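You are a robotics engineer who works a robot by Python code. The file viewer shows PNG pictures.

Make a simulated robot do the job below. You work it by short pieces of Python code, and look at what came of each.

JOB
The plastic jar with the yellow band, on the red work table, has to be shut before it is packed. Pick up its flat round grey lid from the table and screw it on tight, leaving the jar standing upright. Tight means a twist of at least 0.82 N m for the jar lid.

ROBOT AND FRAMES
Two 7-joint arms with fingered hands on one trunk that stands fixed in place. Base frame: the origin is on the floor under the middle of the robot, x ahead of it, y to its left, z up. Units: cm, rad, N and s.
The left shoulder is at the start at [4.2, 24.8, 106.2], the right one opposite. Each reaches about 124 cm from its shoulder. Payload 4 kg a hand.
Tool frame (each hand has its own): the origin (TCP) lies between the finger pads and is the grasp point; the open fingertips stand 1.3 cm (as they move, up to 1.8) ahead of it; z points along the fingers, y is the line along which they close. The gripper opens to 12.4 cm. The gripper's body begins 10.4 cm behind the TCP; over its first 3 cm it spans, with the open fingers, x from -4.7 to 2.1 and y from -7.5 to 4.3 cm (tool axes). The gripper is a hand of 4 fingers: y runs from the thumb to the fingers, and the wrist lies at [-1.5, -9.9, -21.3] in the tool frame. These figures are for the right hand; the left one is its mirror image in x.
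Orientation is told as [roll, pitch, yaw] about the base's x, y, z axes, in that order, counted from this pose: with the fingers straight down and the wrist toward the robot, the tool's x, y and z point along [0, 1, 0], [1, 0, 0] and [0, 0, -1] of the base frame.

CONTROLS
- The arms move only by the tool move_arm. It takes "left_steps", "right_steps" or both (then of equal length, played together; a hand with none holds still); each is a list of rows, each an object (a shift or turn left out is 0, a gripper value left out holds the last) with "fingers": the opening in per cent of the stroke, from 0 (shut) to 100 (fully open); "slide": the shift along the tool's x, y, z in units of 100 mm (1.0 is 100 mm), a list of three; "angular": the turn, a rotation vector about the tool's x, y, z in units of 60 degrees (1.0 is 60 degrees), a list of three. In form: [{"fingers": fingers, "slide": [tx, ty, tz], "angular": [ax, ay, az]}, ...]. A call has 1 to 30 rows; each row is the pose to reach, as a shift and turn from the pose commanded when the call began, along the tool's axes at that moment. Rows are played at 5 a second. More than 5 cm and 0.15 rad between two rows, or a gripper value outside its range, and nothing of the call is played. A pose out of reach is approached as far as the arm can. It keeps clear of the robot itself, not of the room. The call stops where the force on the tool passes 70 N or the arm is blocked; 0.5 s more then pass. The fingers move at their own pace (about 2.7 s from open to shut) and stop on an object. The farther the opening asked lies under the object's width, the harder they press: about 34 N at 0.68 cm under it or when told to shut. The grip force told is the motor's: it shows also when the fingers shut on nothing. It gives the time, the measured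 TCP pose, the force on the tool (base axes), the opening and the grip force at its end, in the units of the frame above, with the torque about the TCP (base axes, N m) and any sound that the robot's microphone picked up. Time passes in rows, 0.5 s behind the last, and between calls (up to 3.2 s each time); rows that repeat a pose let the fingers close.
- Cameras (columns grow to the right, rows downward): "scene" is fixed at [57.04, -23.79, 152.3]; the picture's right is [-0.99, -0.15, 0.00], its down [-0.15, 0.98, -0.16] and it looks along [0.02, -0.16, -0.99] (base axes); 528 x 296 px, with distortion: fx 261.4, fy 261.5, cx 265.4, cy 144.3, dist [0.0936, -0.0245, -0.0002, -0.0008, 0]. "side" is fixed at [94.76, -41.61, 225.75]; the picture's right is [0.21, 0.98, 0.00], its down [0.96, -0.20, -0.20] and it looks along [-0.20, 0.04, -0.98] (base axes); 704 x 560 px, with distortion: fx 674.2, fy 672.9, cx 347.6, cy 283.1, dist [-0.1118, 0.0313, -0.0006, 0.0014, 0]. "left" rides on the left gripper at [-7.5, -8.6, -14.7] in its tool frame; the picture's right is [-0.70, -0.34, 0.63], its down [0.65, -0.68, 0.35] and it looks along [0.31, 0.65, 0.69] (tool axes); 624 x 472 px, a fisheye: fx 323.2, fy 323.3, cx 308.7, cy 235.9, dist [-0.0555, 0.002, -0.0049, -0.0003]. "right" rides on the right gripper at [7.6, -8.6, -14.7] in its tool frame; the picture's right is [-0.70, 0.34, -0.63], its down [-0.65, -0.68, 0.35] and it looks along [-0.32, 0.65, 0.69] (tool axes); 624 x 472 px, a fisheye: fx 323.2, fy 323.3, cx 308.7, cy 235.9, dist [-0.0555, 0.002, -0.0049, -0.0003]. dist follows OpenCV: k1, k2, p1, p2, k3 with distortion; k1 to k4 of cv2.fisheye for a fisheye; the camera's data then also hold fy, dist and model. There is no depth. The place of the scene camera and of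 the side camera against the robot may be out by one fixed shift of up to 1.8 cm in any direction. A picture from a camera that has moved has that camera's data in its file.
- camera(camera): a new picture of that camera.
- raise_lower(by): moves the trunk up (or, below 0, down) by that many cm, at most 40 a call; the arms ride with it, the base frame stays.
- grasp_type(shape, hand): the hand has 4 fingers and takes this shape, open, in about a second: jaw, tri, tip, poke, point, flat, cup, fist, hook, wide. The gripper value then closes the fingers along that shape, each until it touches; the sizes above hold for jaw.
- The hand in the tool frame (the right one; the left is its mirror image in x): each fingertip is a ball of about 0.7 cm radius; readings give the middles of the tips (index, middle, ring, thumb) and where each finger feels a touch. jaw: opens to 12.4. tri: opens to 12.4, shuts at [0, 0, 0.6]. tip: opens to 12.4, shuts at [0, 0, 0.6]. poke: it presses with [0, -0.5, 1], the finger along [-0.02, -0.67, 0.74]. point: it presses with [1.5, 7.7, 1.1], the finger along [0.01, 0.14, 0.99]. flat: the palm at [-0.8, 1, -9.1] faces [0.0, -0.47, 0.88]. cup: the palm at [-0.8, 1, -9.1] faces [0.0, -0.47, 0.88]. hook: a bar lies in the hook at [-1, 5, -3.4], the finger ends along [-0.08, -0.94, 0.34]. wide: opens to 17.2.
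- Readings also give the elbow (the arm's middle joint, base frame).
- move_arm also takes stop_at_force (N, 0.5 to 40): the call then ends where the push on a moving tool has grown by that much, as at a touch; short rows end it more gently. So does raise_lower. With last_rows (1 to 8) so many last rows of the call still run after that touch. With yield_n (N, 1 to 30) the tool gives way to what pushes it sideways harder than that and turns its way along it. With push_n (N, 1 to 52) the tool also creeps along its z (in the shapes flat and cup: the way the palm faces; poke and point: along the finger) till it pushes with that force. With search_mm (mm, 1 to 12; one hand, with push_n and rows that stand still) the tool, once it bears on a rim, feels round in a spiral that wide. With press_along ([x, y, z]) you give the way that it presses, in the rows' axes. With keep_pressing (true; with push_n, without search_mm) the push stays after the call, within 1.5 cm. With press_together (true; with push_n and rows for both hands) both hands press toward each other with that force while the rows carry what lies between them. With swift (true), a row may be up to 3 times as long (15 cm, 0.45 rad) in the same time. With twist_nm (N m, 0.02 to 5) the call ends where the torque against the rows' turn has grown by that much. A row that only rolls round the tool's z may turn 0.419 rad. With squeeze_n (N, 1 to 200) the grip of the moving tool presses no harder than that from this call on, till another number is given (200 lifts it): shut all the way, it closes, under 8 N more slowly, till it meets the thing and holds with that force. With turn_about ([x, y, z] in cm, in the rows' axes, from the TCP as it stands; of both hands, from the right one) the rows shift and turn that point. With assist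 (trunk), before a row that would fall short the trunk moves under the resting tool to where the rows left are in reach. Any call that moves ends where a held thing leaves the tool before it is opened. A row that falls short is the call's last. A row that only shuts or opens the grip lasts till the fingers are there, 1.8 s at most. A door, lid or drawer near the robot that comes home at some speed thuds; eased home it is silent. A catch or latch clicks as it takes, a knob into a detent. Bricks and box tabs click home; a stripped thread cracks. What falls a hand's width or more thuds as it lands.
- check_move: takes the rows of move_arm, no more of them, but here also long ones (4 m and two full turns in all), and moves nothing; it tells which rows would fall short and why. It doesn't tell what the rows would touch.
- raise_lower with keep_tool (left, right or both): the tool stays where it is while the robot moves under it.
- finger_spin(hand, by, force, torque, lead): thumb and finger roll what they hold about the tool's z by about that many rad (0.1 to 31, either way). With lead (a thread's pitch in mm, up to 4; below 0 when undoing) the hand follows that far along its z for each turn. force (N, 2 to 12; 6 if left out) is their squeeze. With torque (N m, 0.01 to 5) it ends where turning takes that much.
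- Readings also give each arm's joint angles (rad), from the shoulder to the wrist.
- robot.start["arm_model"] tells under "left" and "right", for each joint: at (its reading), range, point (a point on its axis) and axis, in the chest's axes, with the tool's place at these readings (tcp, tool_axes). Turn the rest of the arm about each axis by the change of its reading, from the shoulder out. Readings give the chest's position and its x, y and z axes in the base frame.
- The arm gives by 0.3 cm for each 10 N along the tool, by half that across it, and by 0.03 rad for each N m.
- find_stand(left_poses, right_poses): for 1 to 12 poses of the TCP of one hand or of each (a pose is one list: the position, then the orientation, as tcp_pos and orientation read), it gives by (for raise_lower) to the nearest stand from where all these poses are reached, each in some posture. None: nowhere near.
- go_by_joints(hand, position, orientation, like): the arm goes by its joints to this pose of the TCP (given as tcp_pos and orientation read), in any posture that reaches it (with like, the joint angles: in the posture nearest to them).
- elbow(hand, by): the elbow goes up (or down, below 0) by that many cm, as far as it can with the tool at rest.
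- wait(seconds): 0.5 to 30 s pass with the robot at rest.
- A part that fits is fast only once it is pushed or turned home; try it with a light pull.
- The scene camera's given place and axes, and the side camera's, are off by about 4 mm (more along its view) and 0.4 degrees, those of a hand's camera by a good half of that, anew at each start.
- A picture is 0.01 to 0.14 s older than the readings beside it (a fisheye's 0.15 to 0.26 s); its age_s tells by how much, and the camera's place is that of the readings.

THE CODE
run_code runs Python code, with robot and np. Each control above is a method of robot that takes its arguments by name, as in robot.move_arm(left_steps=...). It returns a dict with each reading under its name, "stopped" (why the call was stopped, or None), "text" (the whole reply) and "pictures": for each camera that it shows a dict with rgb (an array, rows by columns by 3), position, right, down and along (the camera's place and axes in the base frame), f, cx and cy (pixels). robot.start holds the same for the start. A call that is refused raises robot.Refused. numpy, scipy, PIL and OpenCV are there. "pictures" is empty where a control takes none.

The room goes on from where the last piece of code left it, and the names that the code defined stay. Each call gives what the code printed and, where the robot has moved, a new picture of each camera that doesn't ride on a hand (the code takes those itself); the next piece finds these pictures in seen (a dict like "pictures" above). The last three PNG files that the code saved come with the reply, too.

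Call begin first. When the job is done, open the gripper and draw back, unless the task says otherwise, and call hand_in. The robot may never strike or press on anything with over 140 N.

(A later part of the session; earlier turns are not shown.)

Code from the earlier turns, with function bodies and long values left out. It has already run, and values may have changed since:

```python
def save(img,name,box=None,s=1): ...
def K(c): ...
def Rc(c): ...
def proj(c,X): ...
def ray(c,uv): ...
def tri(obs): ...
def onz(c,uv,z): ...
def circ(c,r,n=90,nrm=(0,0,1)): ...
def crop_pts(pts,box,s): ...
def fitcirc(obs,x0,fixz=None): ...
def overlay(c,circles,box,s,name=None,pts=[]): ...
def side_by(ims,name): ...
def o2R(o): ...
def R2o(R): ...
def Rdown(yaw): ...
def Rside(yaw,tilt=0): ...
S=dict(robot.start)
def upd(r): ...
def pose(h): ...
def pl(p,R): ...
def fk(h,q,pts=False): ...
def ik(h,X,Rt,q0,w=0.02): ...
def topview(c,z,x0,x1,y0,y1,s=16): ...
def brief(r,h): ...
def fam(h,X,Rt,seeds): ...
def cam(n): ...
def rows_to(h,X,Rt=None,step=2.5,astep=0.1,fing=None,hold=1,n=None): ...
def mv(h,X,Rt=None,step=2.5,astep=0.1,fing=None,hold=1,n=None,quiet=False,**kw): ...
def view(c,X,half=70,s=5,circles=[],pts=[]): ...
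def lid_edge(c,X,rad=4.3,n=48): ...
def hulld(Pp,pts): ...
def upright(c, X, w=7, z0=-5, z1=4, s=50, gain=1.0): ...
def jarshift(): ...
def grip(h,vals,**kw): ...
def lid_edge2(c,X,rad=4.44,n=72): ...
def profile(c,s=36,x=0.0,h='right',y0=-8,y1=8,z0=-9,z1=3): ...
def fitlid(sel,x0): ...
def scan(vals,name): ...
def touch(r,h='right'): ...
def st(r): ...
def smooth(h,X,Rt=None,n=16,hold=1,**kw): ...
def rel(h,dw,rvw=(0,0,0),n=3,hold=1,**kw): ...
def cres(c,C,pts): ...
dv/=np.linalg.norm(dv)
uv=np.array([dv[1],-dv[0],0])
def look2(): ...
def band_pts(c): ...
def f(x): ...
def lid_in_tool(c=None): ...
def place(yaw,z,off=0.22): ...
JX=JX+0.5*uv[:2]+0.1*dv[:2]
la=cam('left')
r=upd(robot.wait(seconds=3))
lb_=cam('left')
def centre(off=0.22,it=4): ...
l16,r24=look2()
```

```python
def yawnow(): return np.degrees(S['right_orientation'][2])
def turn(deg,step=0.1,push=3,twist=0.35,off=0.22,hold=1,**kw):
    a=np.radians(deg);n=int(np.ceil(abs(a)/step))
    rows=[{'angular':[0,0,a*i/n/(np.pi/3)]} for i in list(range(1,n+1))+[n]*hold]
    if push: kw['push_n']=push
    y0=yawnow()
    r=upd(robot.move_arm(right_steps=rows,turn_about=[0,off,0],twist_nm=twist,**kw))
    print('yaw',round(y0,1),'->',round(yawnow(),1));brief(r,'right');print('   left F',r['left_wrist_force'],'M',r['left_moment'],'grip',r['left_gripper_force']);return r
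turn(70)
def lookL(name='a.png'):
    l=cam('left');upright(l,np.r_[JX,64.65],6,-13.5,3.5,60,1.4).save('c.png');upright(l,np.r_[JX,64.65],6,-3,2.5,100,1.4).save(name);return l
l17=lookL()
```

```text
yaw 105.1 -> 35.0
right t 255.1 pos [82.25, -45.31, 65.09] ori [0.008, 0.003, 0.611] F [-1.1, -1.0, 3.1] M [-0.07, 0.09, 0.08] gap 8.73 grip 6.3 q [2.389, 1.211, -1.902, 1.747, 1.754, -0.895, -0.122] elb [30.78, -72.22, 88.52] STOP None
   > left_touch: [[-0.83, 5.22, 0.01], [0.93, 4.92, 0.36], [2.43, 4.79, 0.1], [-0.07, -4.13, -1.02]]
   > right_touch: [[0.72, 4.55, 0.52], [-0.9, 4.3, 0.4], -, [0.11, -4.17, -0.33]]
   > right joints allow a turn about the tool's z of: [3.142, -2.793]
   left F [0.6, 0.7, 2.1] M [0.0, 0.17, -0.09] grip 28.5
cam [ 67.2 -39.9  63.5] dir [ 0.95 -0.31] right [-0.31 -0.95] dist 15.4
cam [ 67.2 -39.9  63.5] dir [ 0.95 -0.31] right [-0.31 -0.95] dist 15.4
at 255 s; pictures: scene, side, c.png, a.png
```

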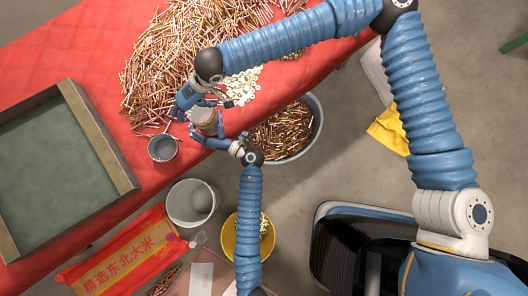

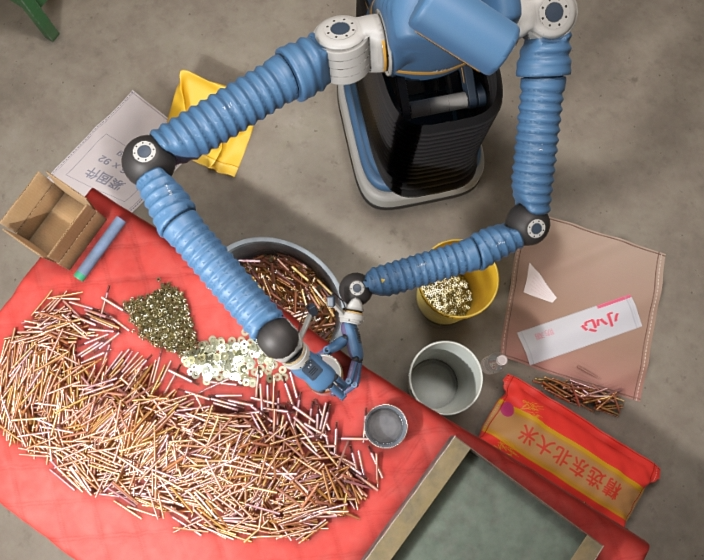

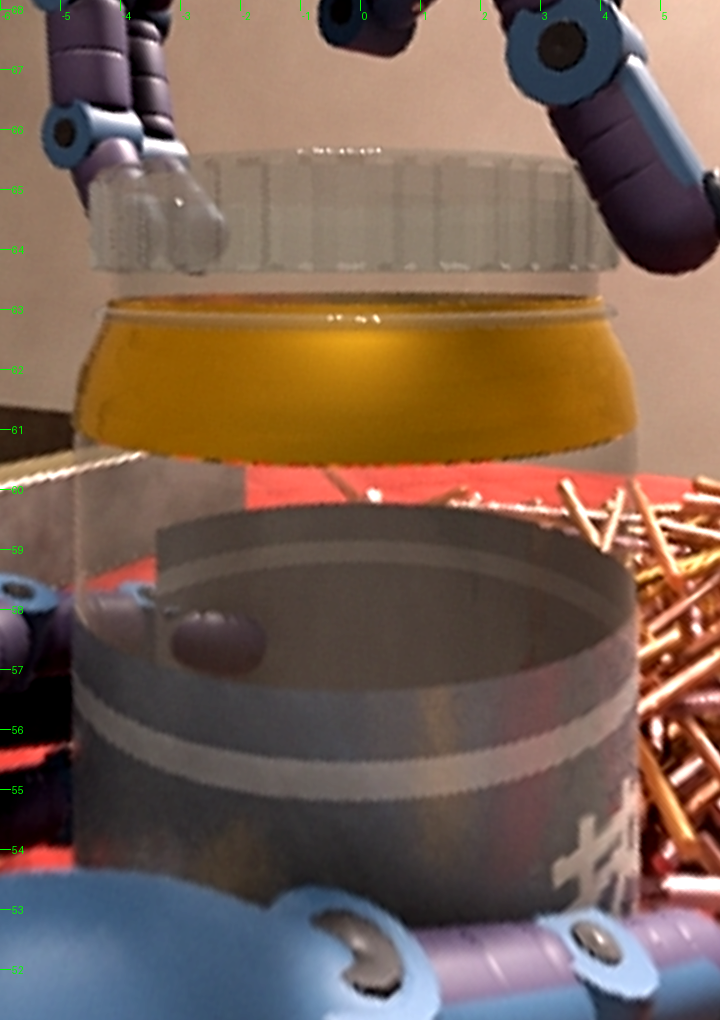

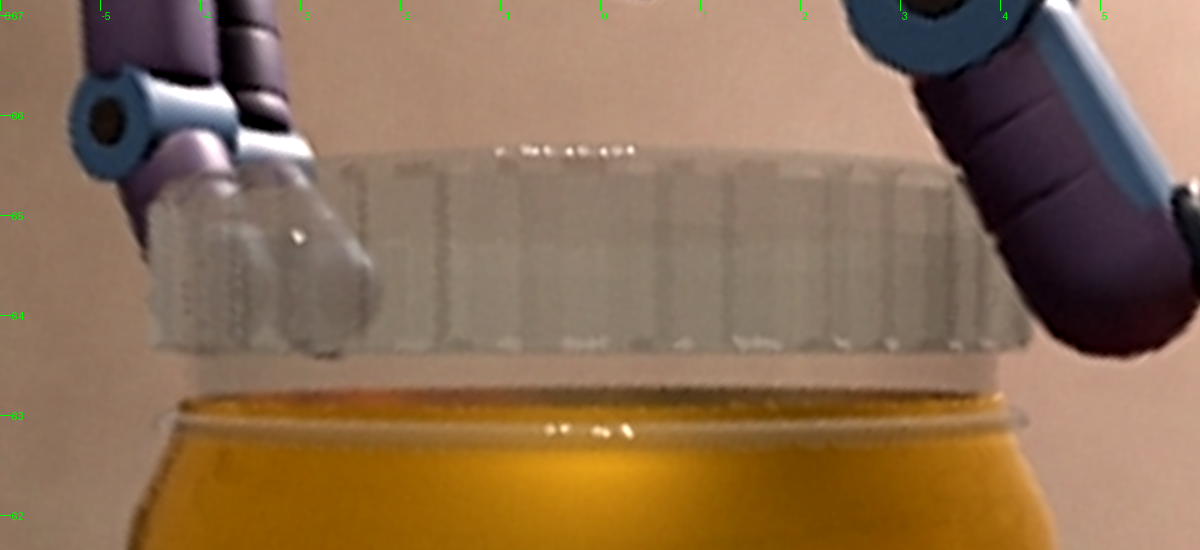

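```python
turn(85)
l18=lookL()
```

```text
yaw 35.0 -> -49.7
right t 258.5 pos [82.27, -44.98, 64.92] ori [-0.002, 0.003, -0.868] F [-1.1, 0.6, 3.9] M [0.08, 0.06, 0.07] gap 8.73 grip 6.1 q [2.37, 1.072, -1.883, 1.868, 1.056, -1.548, 1.669] elb [37.43, -68.76, 90.14] STOP None
   > left_touch: [[-0.83, 5.2, -0.05], [0.91, 4.91, 0.35], [2.37, 4.72, 0.13], [-0.12, -4.01, -1.0]]
   > right_touch: [[0.68, 4.5, 0.46], [-0.84, 4.39, 0.43], -, [0.15, -4.21, -0.32]]
   > right joints allow a turn about the tool's z of: [1.571, -4.363]
   left F [2.8, 0.1, 2.2] M [0.02, 0.11, -0.07] grip 27.6
cam [ 67.3 -40.   63.5] dir [ 0.95 -0.31] right [-0.31 -0.95] dist 15.4
cam [ 67.3 -40.   63.5] dir [ 0.95 -0.31] right [-0.31 -0.95] dist 15.4
at 258 s; pictures: scene, side, c.png, a.png
```

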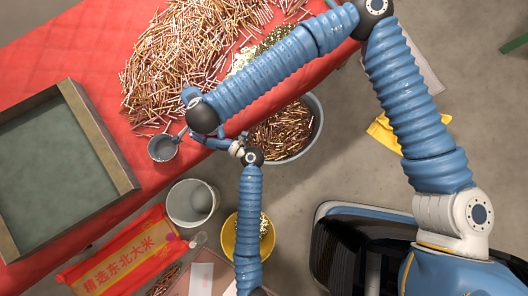

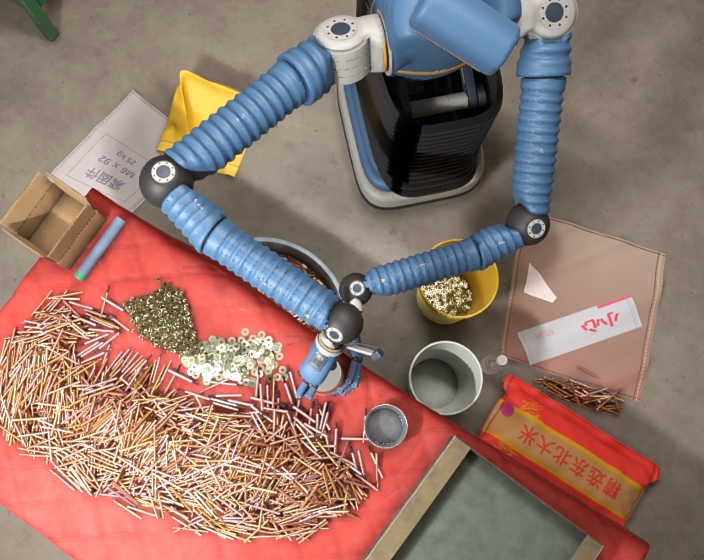

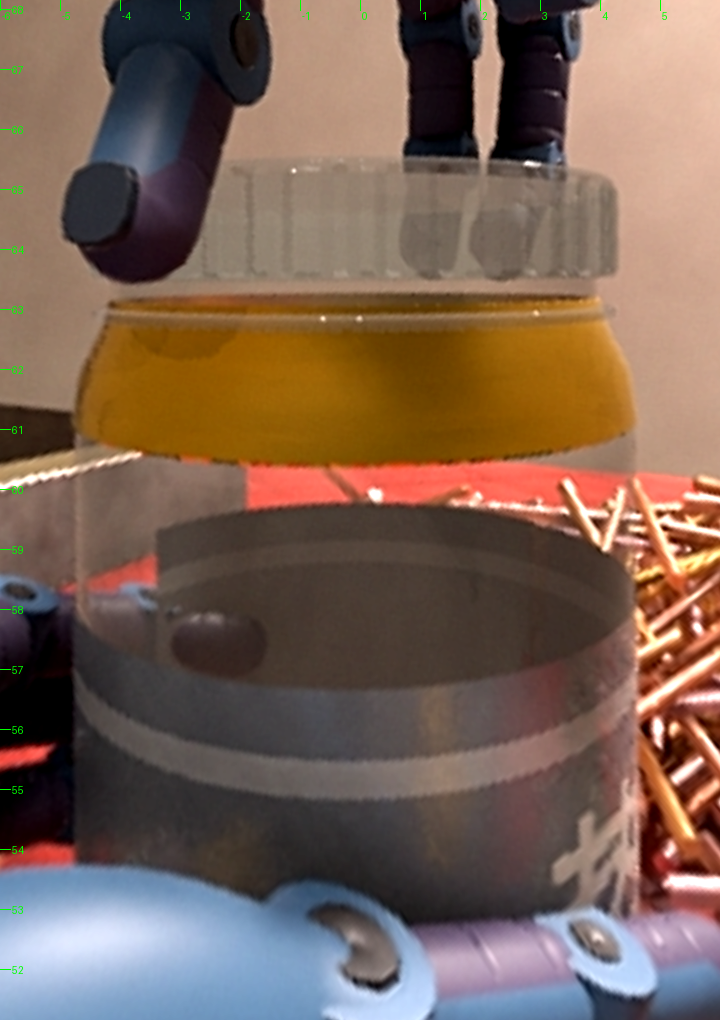

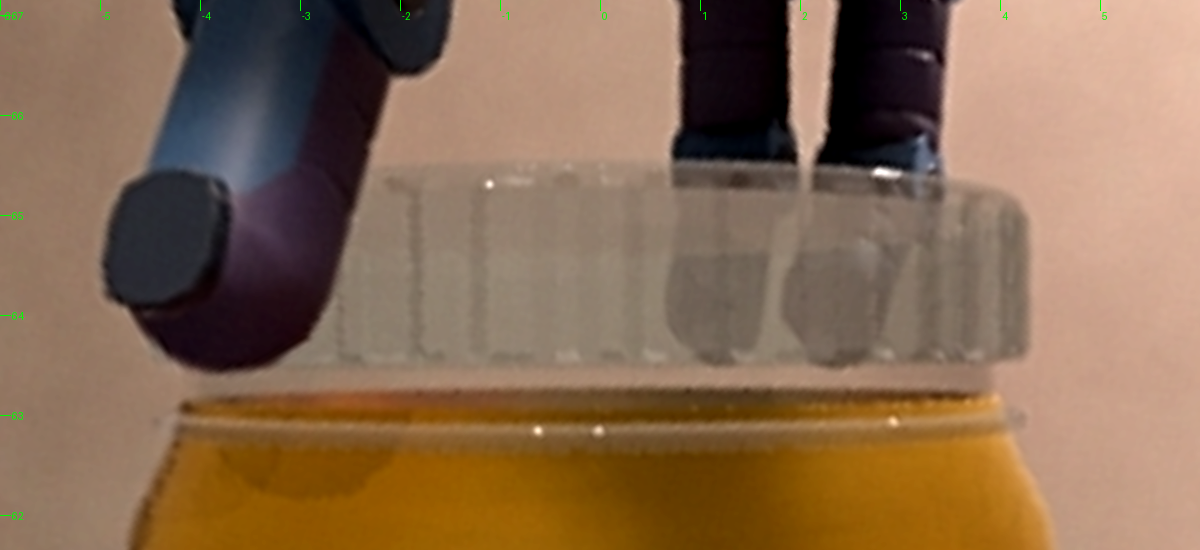

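```python
def regrip(yaw,sq,dz=0.0):
    upd(robot.move_arm(right_steps=[{'fingers':v} for v in (76,84,94,94)]))
    a=np.radians(yaw-yawnow());n=int(np.ceil(abs(a)/0.14))
    r=upd(robot.move_arm(right_steps=[{'angular':[0,0,-a*i/n/(np.pi/3)],'slide':[0,0,dz/10*i/n]} for i in list(range(1,n+1))+[n]],turn_about=[0,0.22,0]))
    print('back',r['right_tcp_pos'],r['right_orientation'],touch(r),r['stopped'])
    centre(it=2)
    grip('right',[86,80,76,72,66,62,62,62],squeeze_n=sq)
regrip(105,9,dz=-0.05)
turn(80,push=3,twist=0.3)
l19=lookL()
```

```text
back [82.38, -45.31, 64.94] [0.001, -0.004, 1.831] None None
  err [-0.21  0.22] [82.38, -45.31, 64.94]
  err [0.07 0.34] [82.59, -45.26, 64.92]
right t 276.8 pos [82.58, -44.97, 64.92] ori [0.003, 0.005, 1.83] F [-0.8, -1.5, 2.7] M [-0.24, -0.03, -0.01] gap 8.78 grip 8.9 q [2.175, 1.033, -1.662, 1.405, 2.262, -1.524, -1.47] elb [39.9, -67.61, 86.16] STOP None
   > left_touch: [[-0.92, 5.35, -0.05], [0.91, 5.07, 0.32], [2.53, 4.96, 0.11], [-0.22, -4.06, -0.83]]
   > right_touch: [[0.78, 4.57, 0.52], [-0.93, 4.5, 0.53], -, [0.06, -4.24, -0.42]]
   > right joints allow a turn about the tool's z of: [4.363, -1.571]
   tips [[0.77, 5.06, 0.45], [-0.9, 5.0, 0.45], [-2.41, -0.77, -7.84], [0.0, -5.29, 0.65]]
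yaw 104.9 -> 24.8
right t 280.3 pos [82.22, -44.95, 65.04] ori [0.0, 0.007, 0.433] F [-0.8, -1.6, 2.8] M [-0.02, 0.01, 0.07] gap 8.82 grip 9.3 q [2.244, 1.227, -1.717, 1.796, 1.538, -0.953, 0.159] elb [30.81, -72.39, 86.3] STOP None
   > left_touch: [[-0.89, 5.33, -0.04], [0.83, 5.1, 0.32], [2.52, 4.86, 0.02], [-0.27, -4.04, -0.99]]
   > right_touch: [[0.89, 4.6, 0.47], [-0.86, 4.52, 0.51], -, [-0.02, -4.19, -0.23]]
   > right joints allow a turn about the tool's z of: [2.793, -2.967]
   left F [0.7, 1.7, -0.2] M [0.0, 0.03, -0.07] grip 28.1
cam [ 67.2 -39.9  63.4] dir [ 0.95 -0.31] right [-0.31 -0.95] dist 15.4
cam [ 67.2 -39.9  63.4] dir [ 0.95 -0.31] right [-0.31 -0.95] dist 15.4
at 280 s; pictures: scene, side, c.png, a.png
```

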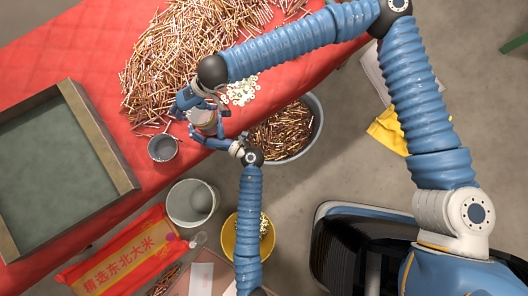

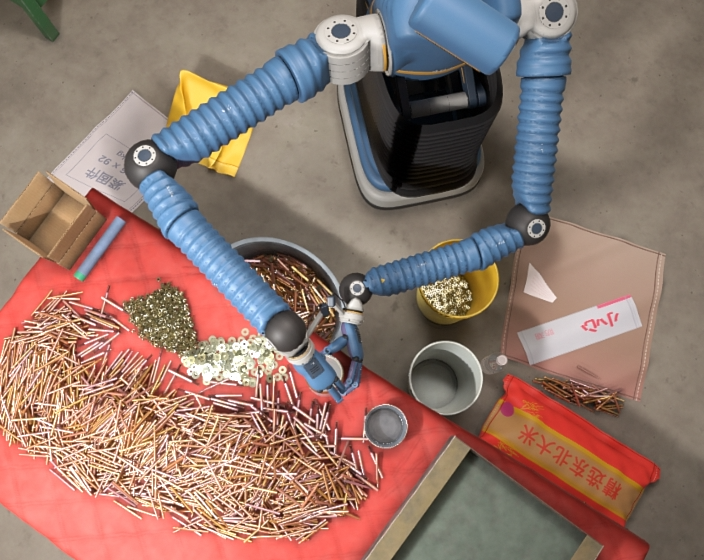

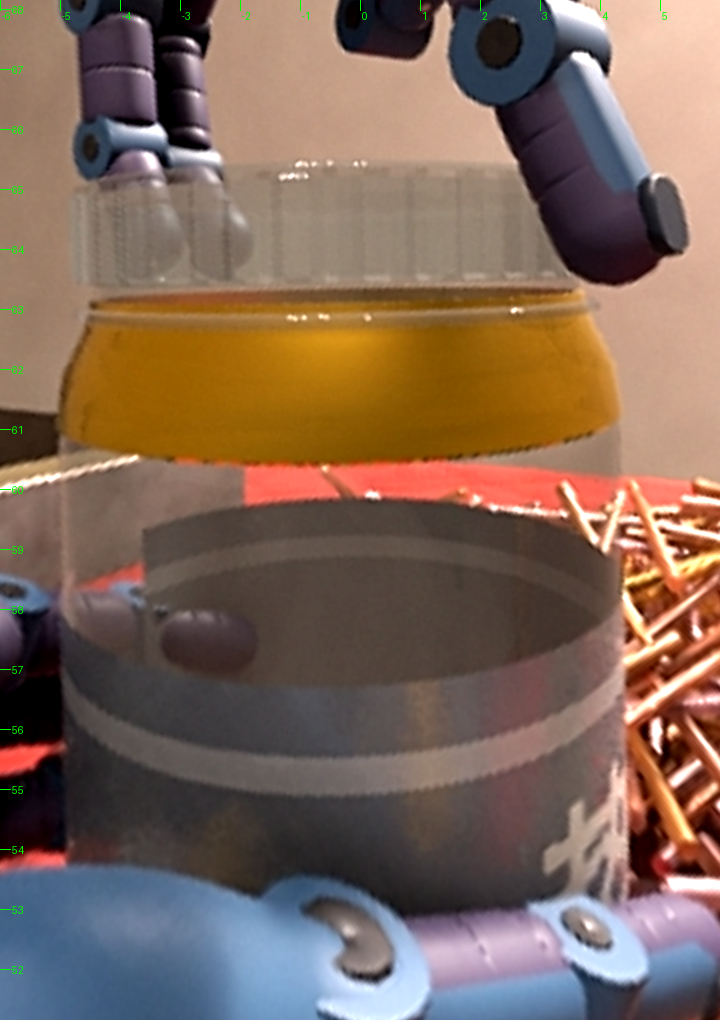

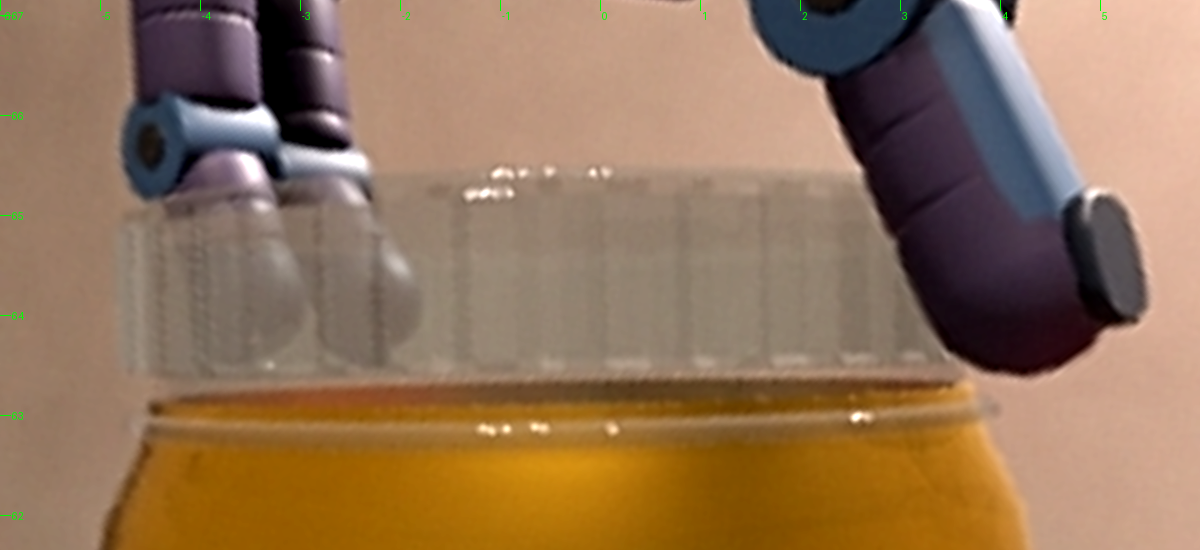

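```python
r=rel('right',0.17*uv+0.05*dv,n=2);brief(r,'right')
turn(75,step=0.07,push=3,twist=0.3)
l20=lookL()
```

```text
right t 280.9 pos [82.27, -44.98, 65.03] ori [-0.002, 0.006, 0.437] F [-0.3, -0.4, 1.7] M [-0.02, 0.02, 0.09] gap 8.82 grip 9.5 q [2.243, 1.229, -1.716, 1.796, 1.539, -0.953, 0.154] elb [30.97, -72.31, 86.11] STOP None
   > left_touch: [[-0.95, 5.33, -0.06], [0.86, 5.08, 0.29], [2.52, 4.95, 0.12], [-0.2, -3.93, -0.83]]
   > right_touch: [[0.91, 4.62, 0.49], [-0.89, 4.49, 0.46], -, [0.14, -4.12, -0.21]]
   > right joints allow a turn about the tool's z of: [2.793, -2.967]
yaw 25.0 -> 4.2
right t 282.8 pos [82.13, -44.97, 65.0] ori [0.006, 0.007, 0.074] F [0.0, -0.3, 1.1] M [0.03, 0.06, 0.28] gap 8.76 grip 8.4 q [2.241, 1.223, -1.71, 1.864, 1.264, -1.052, 0.661] elb [31.33, -72.45, 86.41] STOP stopped in row 7 (right hand): the torque grew by the amount asked; the commanded pose is now the measured one
   > left_touch: [[-0.9, 5.26, -0.07], [0.8, 5.14, 0.42], [2.48, 4.91, 0.1], [-0.2, -4.04, -0.88]]
   > right_touch: [[0.95, 4.53, 0.55], [-0.76, 4.46, 0.51], -, [0.14, -4.13, -0.23]]
   > right joints allow a turn about the tool's z of: [2.443, -3.316]
   > stopped in row 7 (right hand): the torque grew by the amount asked; the commanded pose is now the measured one
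   left F [1.5, 0.2, 1.0] M [0.04, 0.03, -0.3] grip 27.5
cam [ 67.2 -40.   63.6] dir [ 0.95 -0.31] right [-0.31 -0.95] dist 15.4
cam [ 67.2 -40.   63.6] dir [ 0.95 -0.31] right [-0.31 -0.95] dist 15.4
at 283 s; pictures: scene, side, c.png, a.png
```

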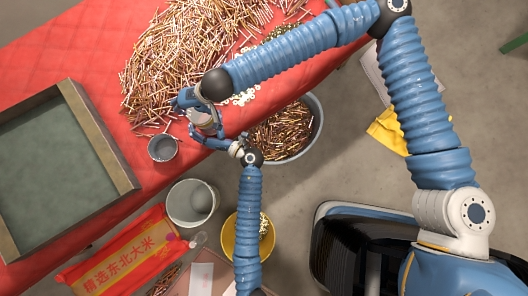

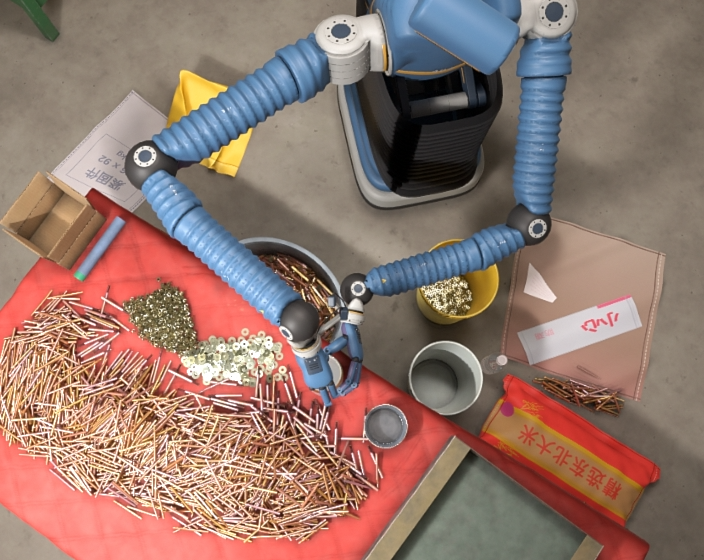

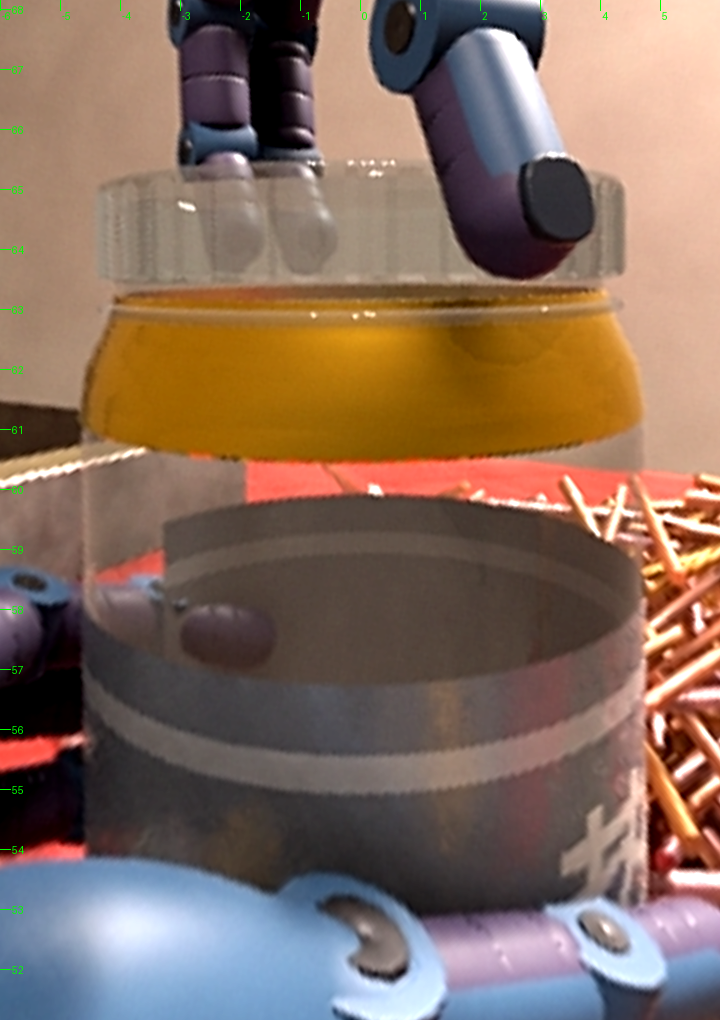

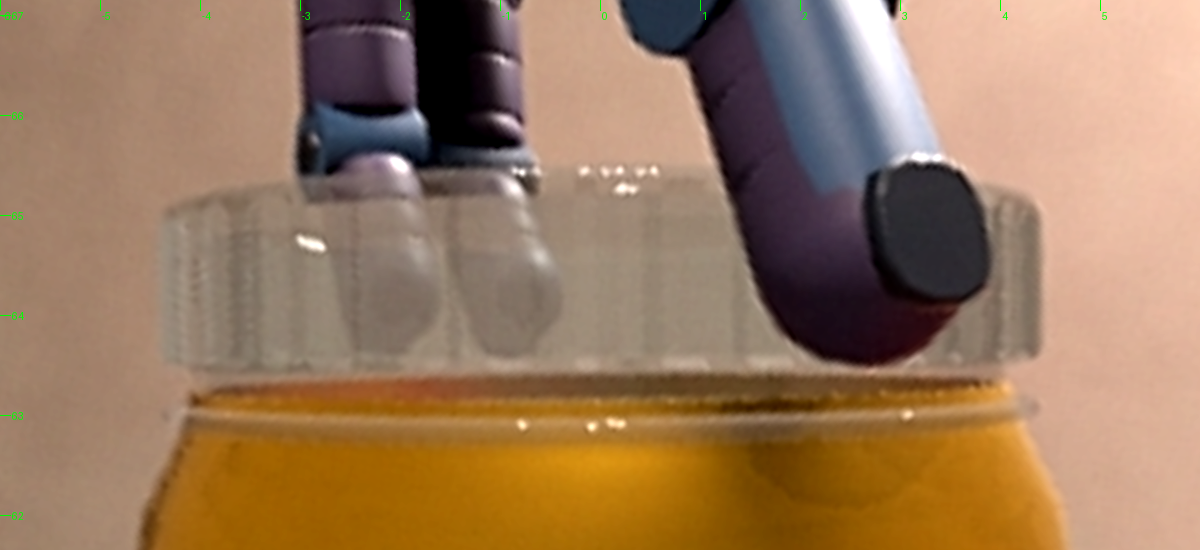

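```python
grip('right',[58,54,54,54],squeeze_n=28)
def tstep(deg,off=0.22):
    a=np.radians(deg)
    r=upd(robot.move_arm(right_steps=[{'angular':[0,0,a*s/(np.pi/3)]} for s in (0.5,1,1,1,1)],turn_about=[0,off,0]))
    print('yaw',round(yawnow(),1),'Mr',r['right_moment'],'Ml',r['left_moment'],'Fr',r['right_wrist_force'],'Fl',r['left_wrist_force'],'grip',r['right_gripper_force'],r['left_gripper_force'],touch(r),r['stopped'])
    for ln in r['text'].split('\n'):
        if 'sound' in ln or 'hear' in ln or 'crack' in ln or 'click' in ln: print(ln)
    return r
for i in range(5):
    r=tstep(2.5)
    if r['right_moment'][2]>0.75 or r['stopped']: break
l21=lookL()
```

```text
right t 283.7 pos [82.06, -44.89, 65.1] ori [0.006, 0.012, 0.072] F [-2.1, 0.1, 4.7] M [0.0, 0.42, 0.24] gap 8.65 grip 28.3 q [2.243, 1.22, -1.71, 1.861, 1.269, -1.058, 0.658] elb [31.04, -72.71, 86.31] STOP None
   > left_touch: [[-0.89, 5.33, -0.06], [0.79, 5.08, 0.4], [2.52, 4.91, 0.12], [-0.13, -3.96, -0.9]]
   > right_touch: [[0.8, 4.47, 0.51], [-0.9, 4.48, 0.54], -, [0.12, -4.05, -0.02]]
   > right joints allow a turn about the tool's z of: [2.443, -3.316]
   tips [[0.9, 4.95, 0.56], [-0.95, 5.04, 0.47], [-2.42, -0.78, -7.91], [0.0, -5.07, 0.58]]
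yaw 2.1 Mr [-0.03, 0.34, 0.49] Ml [0.1, 0.03, -0.44] Fr [-1.3, 0.1, 2.6] Fl [-0.2, -0.4, 0.4] grip 27.9 28.2 [[0.69, 4.51, 0.45], [-0.87, 4.54, 0.51], None, [-0.01, -4.06, -0.1]] None
yaw -0.2 Mr [0.06, 0.39, 0.62] Ml [0.08, -0.03, -0.52] Fr [-0.7, 0.0, 3.1] Fl [-1.3, 0.3, -0.4] grip 27.8 28.3 [[0.76, 4.61, 0.49], [-0.93, 4.64, 0.46], None, [-0.03, -4.13, -0.04]] None
yaw -2.1 Mr [0.06, 0.45, 0.7] Ml [0.08, -0.07, -0.66] Fr [-1.5, 0.2, 2.6] Fl [-1.1, 0.4, 0.3] grip 27.8 28.0 [[0.91, 4.44, 0.52], [-0.85, 4.6, 0.46], None, [0.1, -4.1, -0.05]] None
yaw -4.6 Mr [0.09, 0.42, 0.8] Ml [0.1, -0.18, -0.87] Fr [-1.4, 1.4, 4.9] Fl [1.6, -1.1, 0.6] grip 28.3 27.9 [[0.83, 4.52, 0.52], [-0.9, 4.58, 0.49], None, [0.12, -4.11, 0.18]] None
cam [ 67.3 -39.9  63.5] dir [ 0.95 -0.31] right [-0.31 -0.95] dist 15.4
cam [ 67.3 -39.9  63.5] dir [ 0.95 -0.31] right [-0.31 -0.95] dist 15.4
at 288 s; pictures: scene, side, c.png, a.png
```

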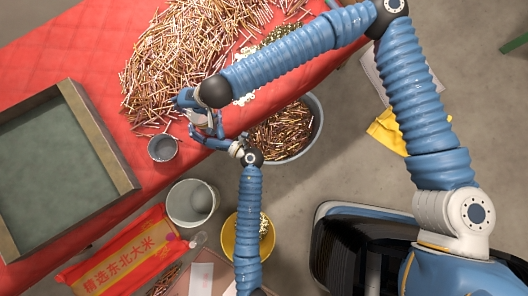

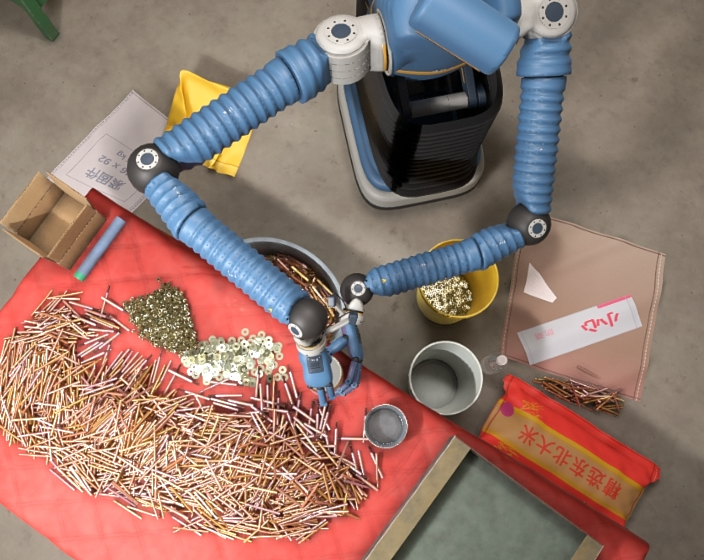

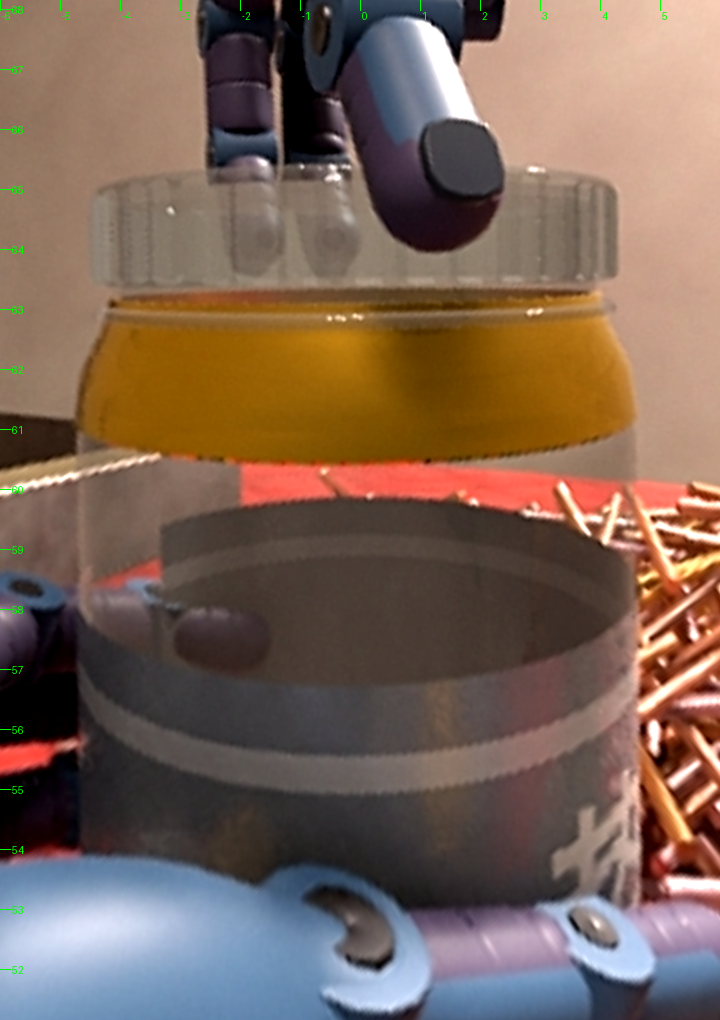

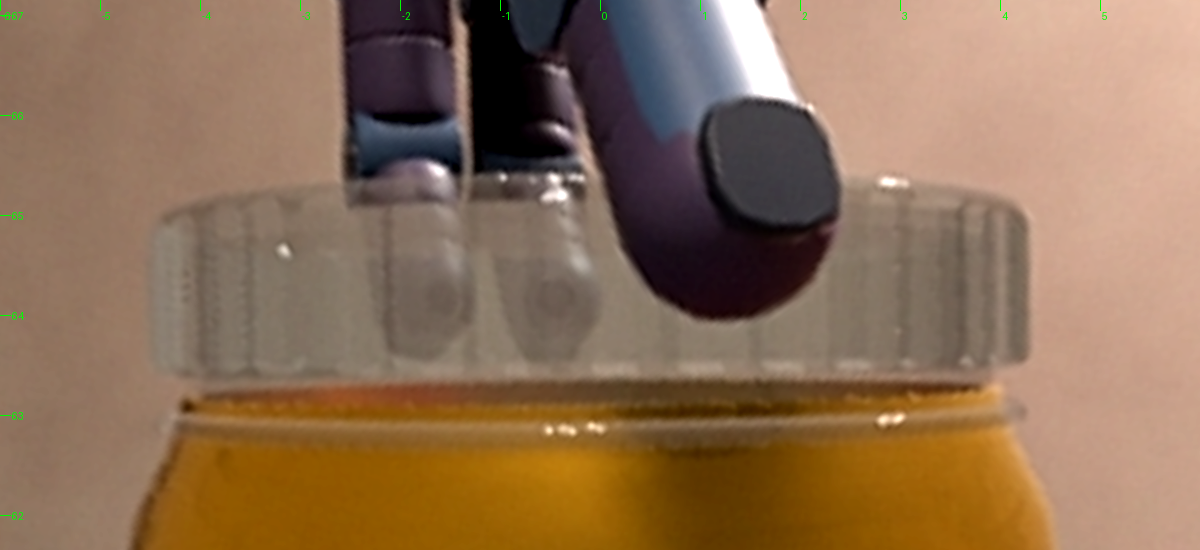

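```python
r=upd(robot.move_arm(right_steps=[{'slide':[0,0,0.015]}]*3));brief(r,'right')
for i in range(6):
    r=tstep(2.2)
    t=touch(r)
    if r['right_moment'][2]>1.06 or r['stopped'] or not t or t[3] is None or t[3][2]>0.55: break
l22=lookL()
```

```text
right t 289.2 pos [82.03, -44.75, 65.16] ori [0.002, 0.014, -0.081] F [0.6, 0.8, 6.9] M [0.05, 0.4, 0.85] gap 8.64 grip 27.8 q [2.238, 1.206, -1.703, 1.881, 1.178, -1.138, 0.852] elb [31.9, -71.96, 86.18] STOP None
   > left_touch: [[-0.98, 5.41, -0.19], [0.84, 5.08, 0.45], [2.61, 4.86, 0.11], [-0.35, -3.6, -1.91]]
   > right_touch: [[0.97, 4.5, 0.55], [-0.92, 4.55, 0.5], -, [0.14, -4.14, 0.06]]
   > right joints allow a turn about the tool's z of: [2.269, -3.491]
yaw -6.5 Mr [0.12, 0.48, 0.92] Ml [0.14, -0.24, -0.98] Fr [-0.4, 1.3, 6.3] Fl [0.5, -0.2, 0.0] grip 27.7 28.5 [[0.86, 4.53, 0.49], [-0.92, 4.67, 0.46], None, [0.02, -4.18, 0.07]] None
yaw -8.7 Mr [0.15, 0.45, 1.01] Ml [0.18, -0.34, -1.03] Fr [0.9, 0.6, 7.1] Fl [-1.6, -0.7, 0.4] grip 27.9 28.0 [[0.91, 4.49, 0.47], [-0.91, 4.62, 0.54], None, [0.17, -4.1, 0.08]] None
yaw -10.5 Mr [0.19, 0.61, 1.11] Ml [0.2, -0.28, -1.11] Fr [-0.8, 1.2, 9.7] Fl [-1.0, -2.2, 0.3] grip 27.7 28.2 [[0.9, 4.47, 0.49], [-0.82, 4.74, 0.5], None, [0.09, -4.1, 0.14]] None
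cam [ 67.2 -39.8  63.4] dir [ 0.95 -0.31] right [-0.31 -0.95] dist 15.4
cam [ 67.2 -39.8  63.4] dir [ 0.95 -0.31] right [-0.31 -0.95] dist 15.4
at 293 s; pictures: scene, side, c.png, a.png
```

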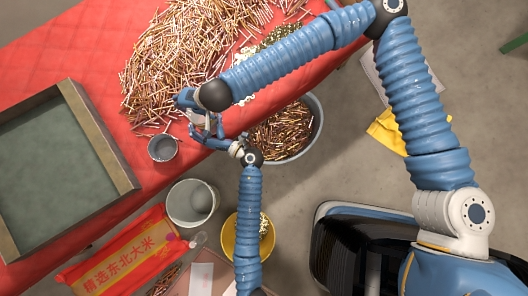

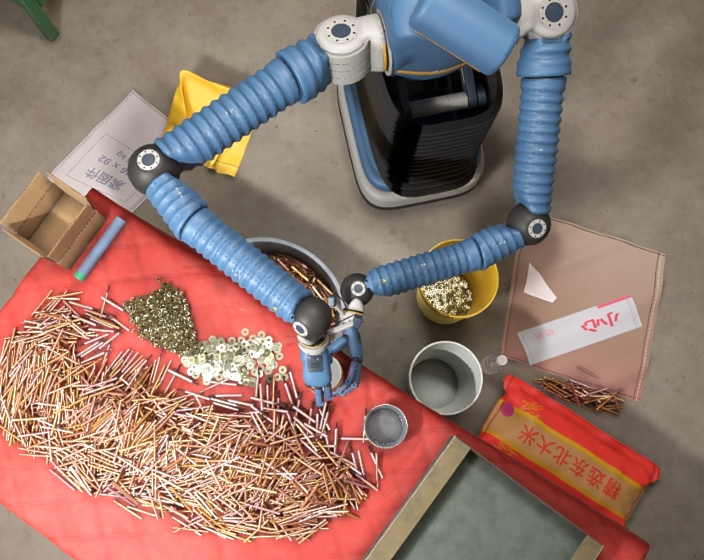

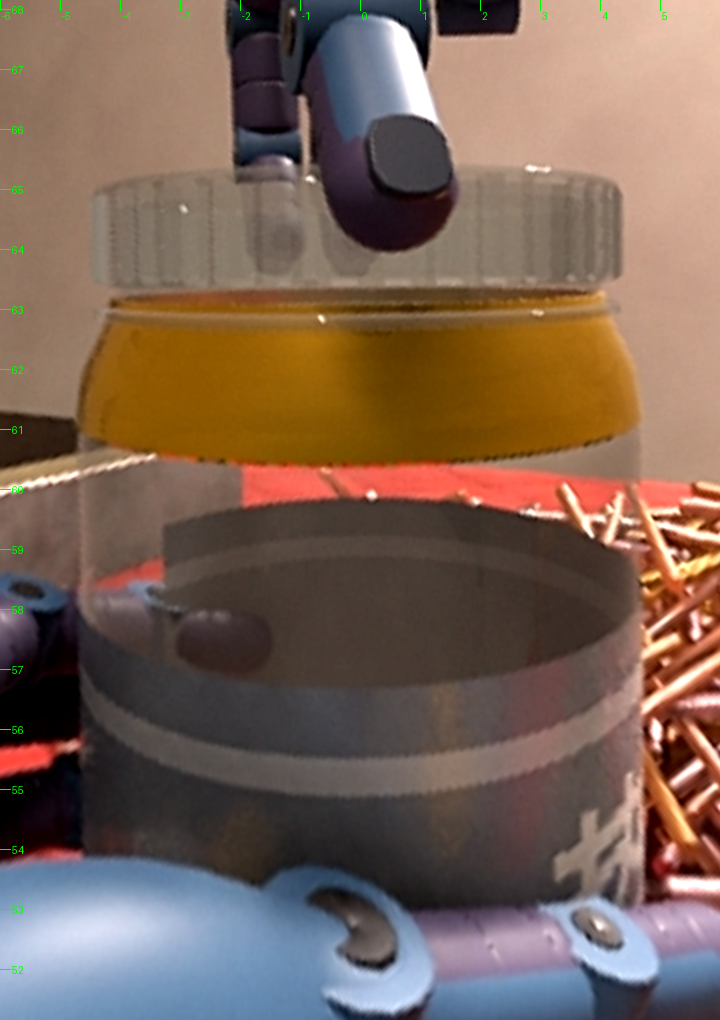

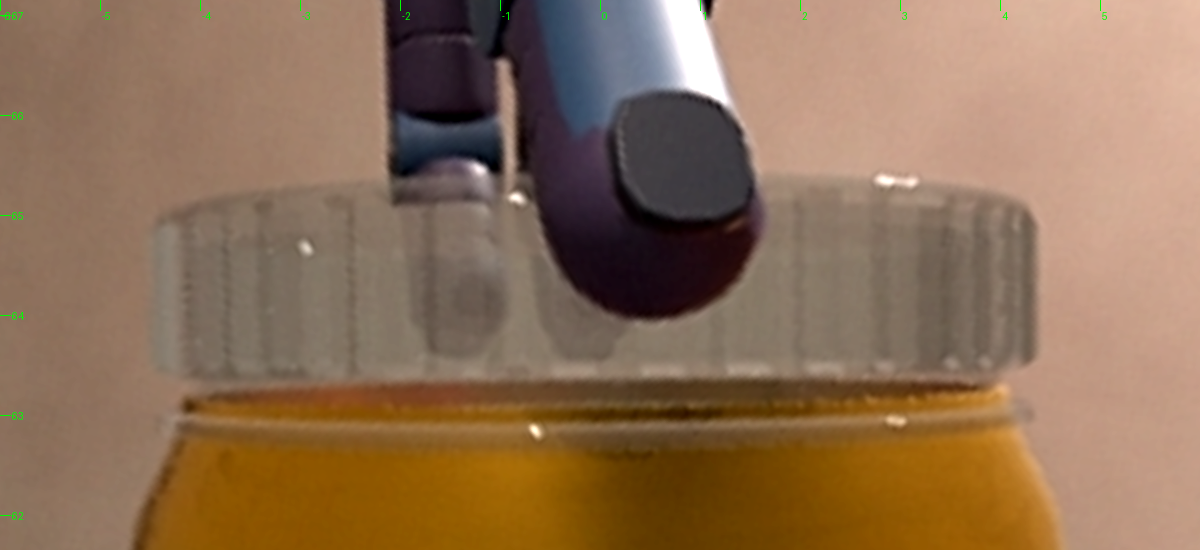

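```python
r=tstep(1.6)
r=upd(robot.wait(seconds=1));print('held',r['right_moment'],r['left_moment'])
r=tstep(-2.5)
grip('right',[54,54],squeeze_n=8)
grip('right',[72,78,86,96,100,100]);print(S['left_moment'],S['left_wrist_force'])
r=rel('right',[0,0,8],n=8);brief(r,'right')
l23=lookL()
```

```text
yaw -12.0 Mr [0.18, 0.52, 1.19] Ml [0.19, -0.24, -1.2] Fr [0.2, 1.5, 8.3] Fl [-0.3, -1.4, 0.0] grip 28.2 27.6 [[0.89, 4.48, 0.44], [-0.82, 4.71, 0.49], None, [0.12, -4.13, 0.17]] None
held [0.21, 0.56, 1.18] [0.19, -0.29, -1.14]
yaw -9.9 Mr [0.14, 0.6, 1.0] Ml [0.12, -0.27, -1.03] Fr [-1.2, 0.5, 7.1] Fl [0.6, 1.1, -1.5] grip 27.9 28.2 [[0.93, 4.49, 0.45], [-0.9, 4.62, 0.49], None, [0.28, -4.05, 0.12]] None
right t 297.2 pos [82.18, -44.71, 65.12] ori [0.004, 0.012, -0.182] F [0.4, 1.6, 6.0] M [0.07, 0.36, 0.68] gap 8.76 grip 9.5 q [2.26, 1.196, -1.726, 1.89, 1.134, -1.183, 0.974] elb [32.56, -71.95, 86.79] STOP None
   > left_touch: [[-0.93, 5.4, -0.16], [0.81, 5.12, 0.43], [2.48, 4.9, 0.15], [-0.33, -3.62, -1.9]]
   > right_touch: [[0.84, 4.5, 0.58], [-0.94, 4.7, 0.5], -, [0.05, -4.11, 0.04]]
   > right joints allow a turn about the tool's z of: [2.269, -3.665]
   tips [[0.97, 5.01, 0.48], [-0.79, 5.11, 0.45], [-2.42, -0.78, -7.91], [0.01, -5.02, 0.51]]
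right t 305.9 pos [82.2, -44.71, 65.13] ori [0.005, 0.02, -0.165] F [-0.1, 0.3, 0.0] M [0.0, 0.0, 0.0] gap 11.49 grip 0.0 q [2.258, 1.196, -1.723, 1.885, 1.15, -1.178, 0.951] elb [32.56, -71.95, 86.79] STOP None
   > left_touch: [[-0.89, 5.32, -0.13], [0.79, 5.1, 0.38], [2.51, 4.93, 0.12], [-0.09, -3.98, -0.83]]
   > right joints allow a turn about the tool's z of: [2.269, -3.665]
   tips [[0.83, 6.82, 0.53], [-0.88, 6.97, 0.56], [-2.37, -1.04, -6.62], [0.02, -6.93, 0.19]]
[0.02, 0.06, 0.03] [0.2, -2.0, 1.7]
right t 308.3 pos [82.04, -44.79, 72.6] ori [0.003, 0.01, -0.201] F [0.2, 0.6, -0.2] M [0.03, 0.0, 0.01] gap 11.49 grip 0.1 q [2.33, 1.182, -1.669, 1.871, 1.208, -1.29, 0.935] elb [32.45, -71.61, 88.74] STOP None
   > left_touch: [[-0.91, 5.45, -0.14], [0.82, 5.12, 0.41], [2.52, 5.02, 0.11], [-0.18, -3.57, -1.87]]
   > right joints allow a turn about the tool's z of: [2.443, -3.491]
cam [ 67.3 -40.1  63.6] dir [ 0.95 -0.3 ] right [-0.3  -0.95] dist 15.3
cam [ 67.3 -40.1  63.6] dir [ 0.95 -0.3 ] right [-0.3  -0.95] dist 15.3
at 308 s; pictures: scene, side, c.png, a.png
```

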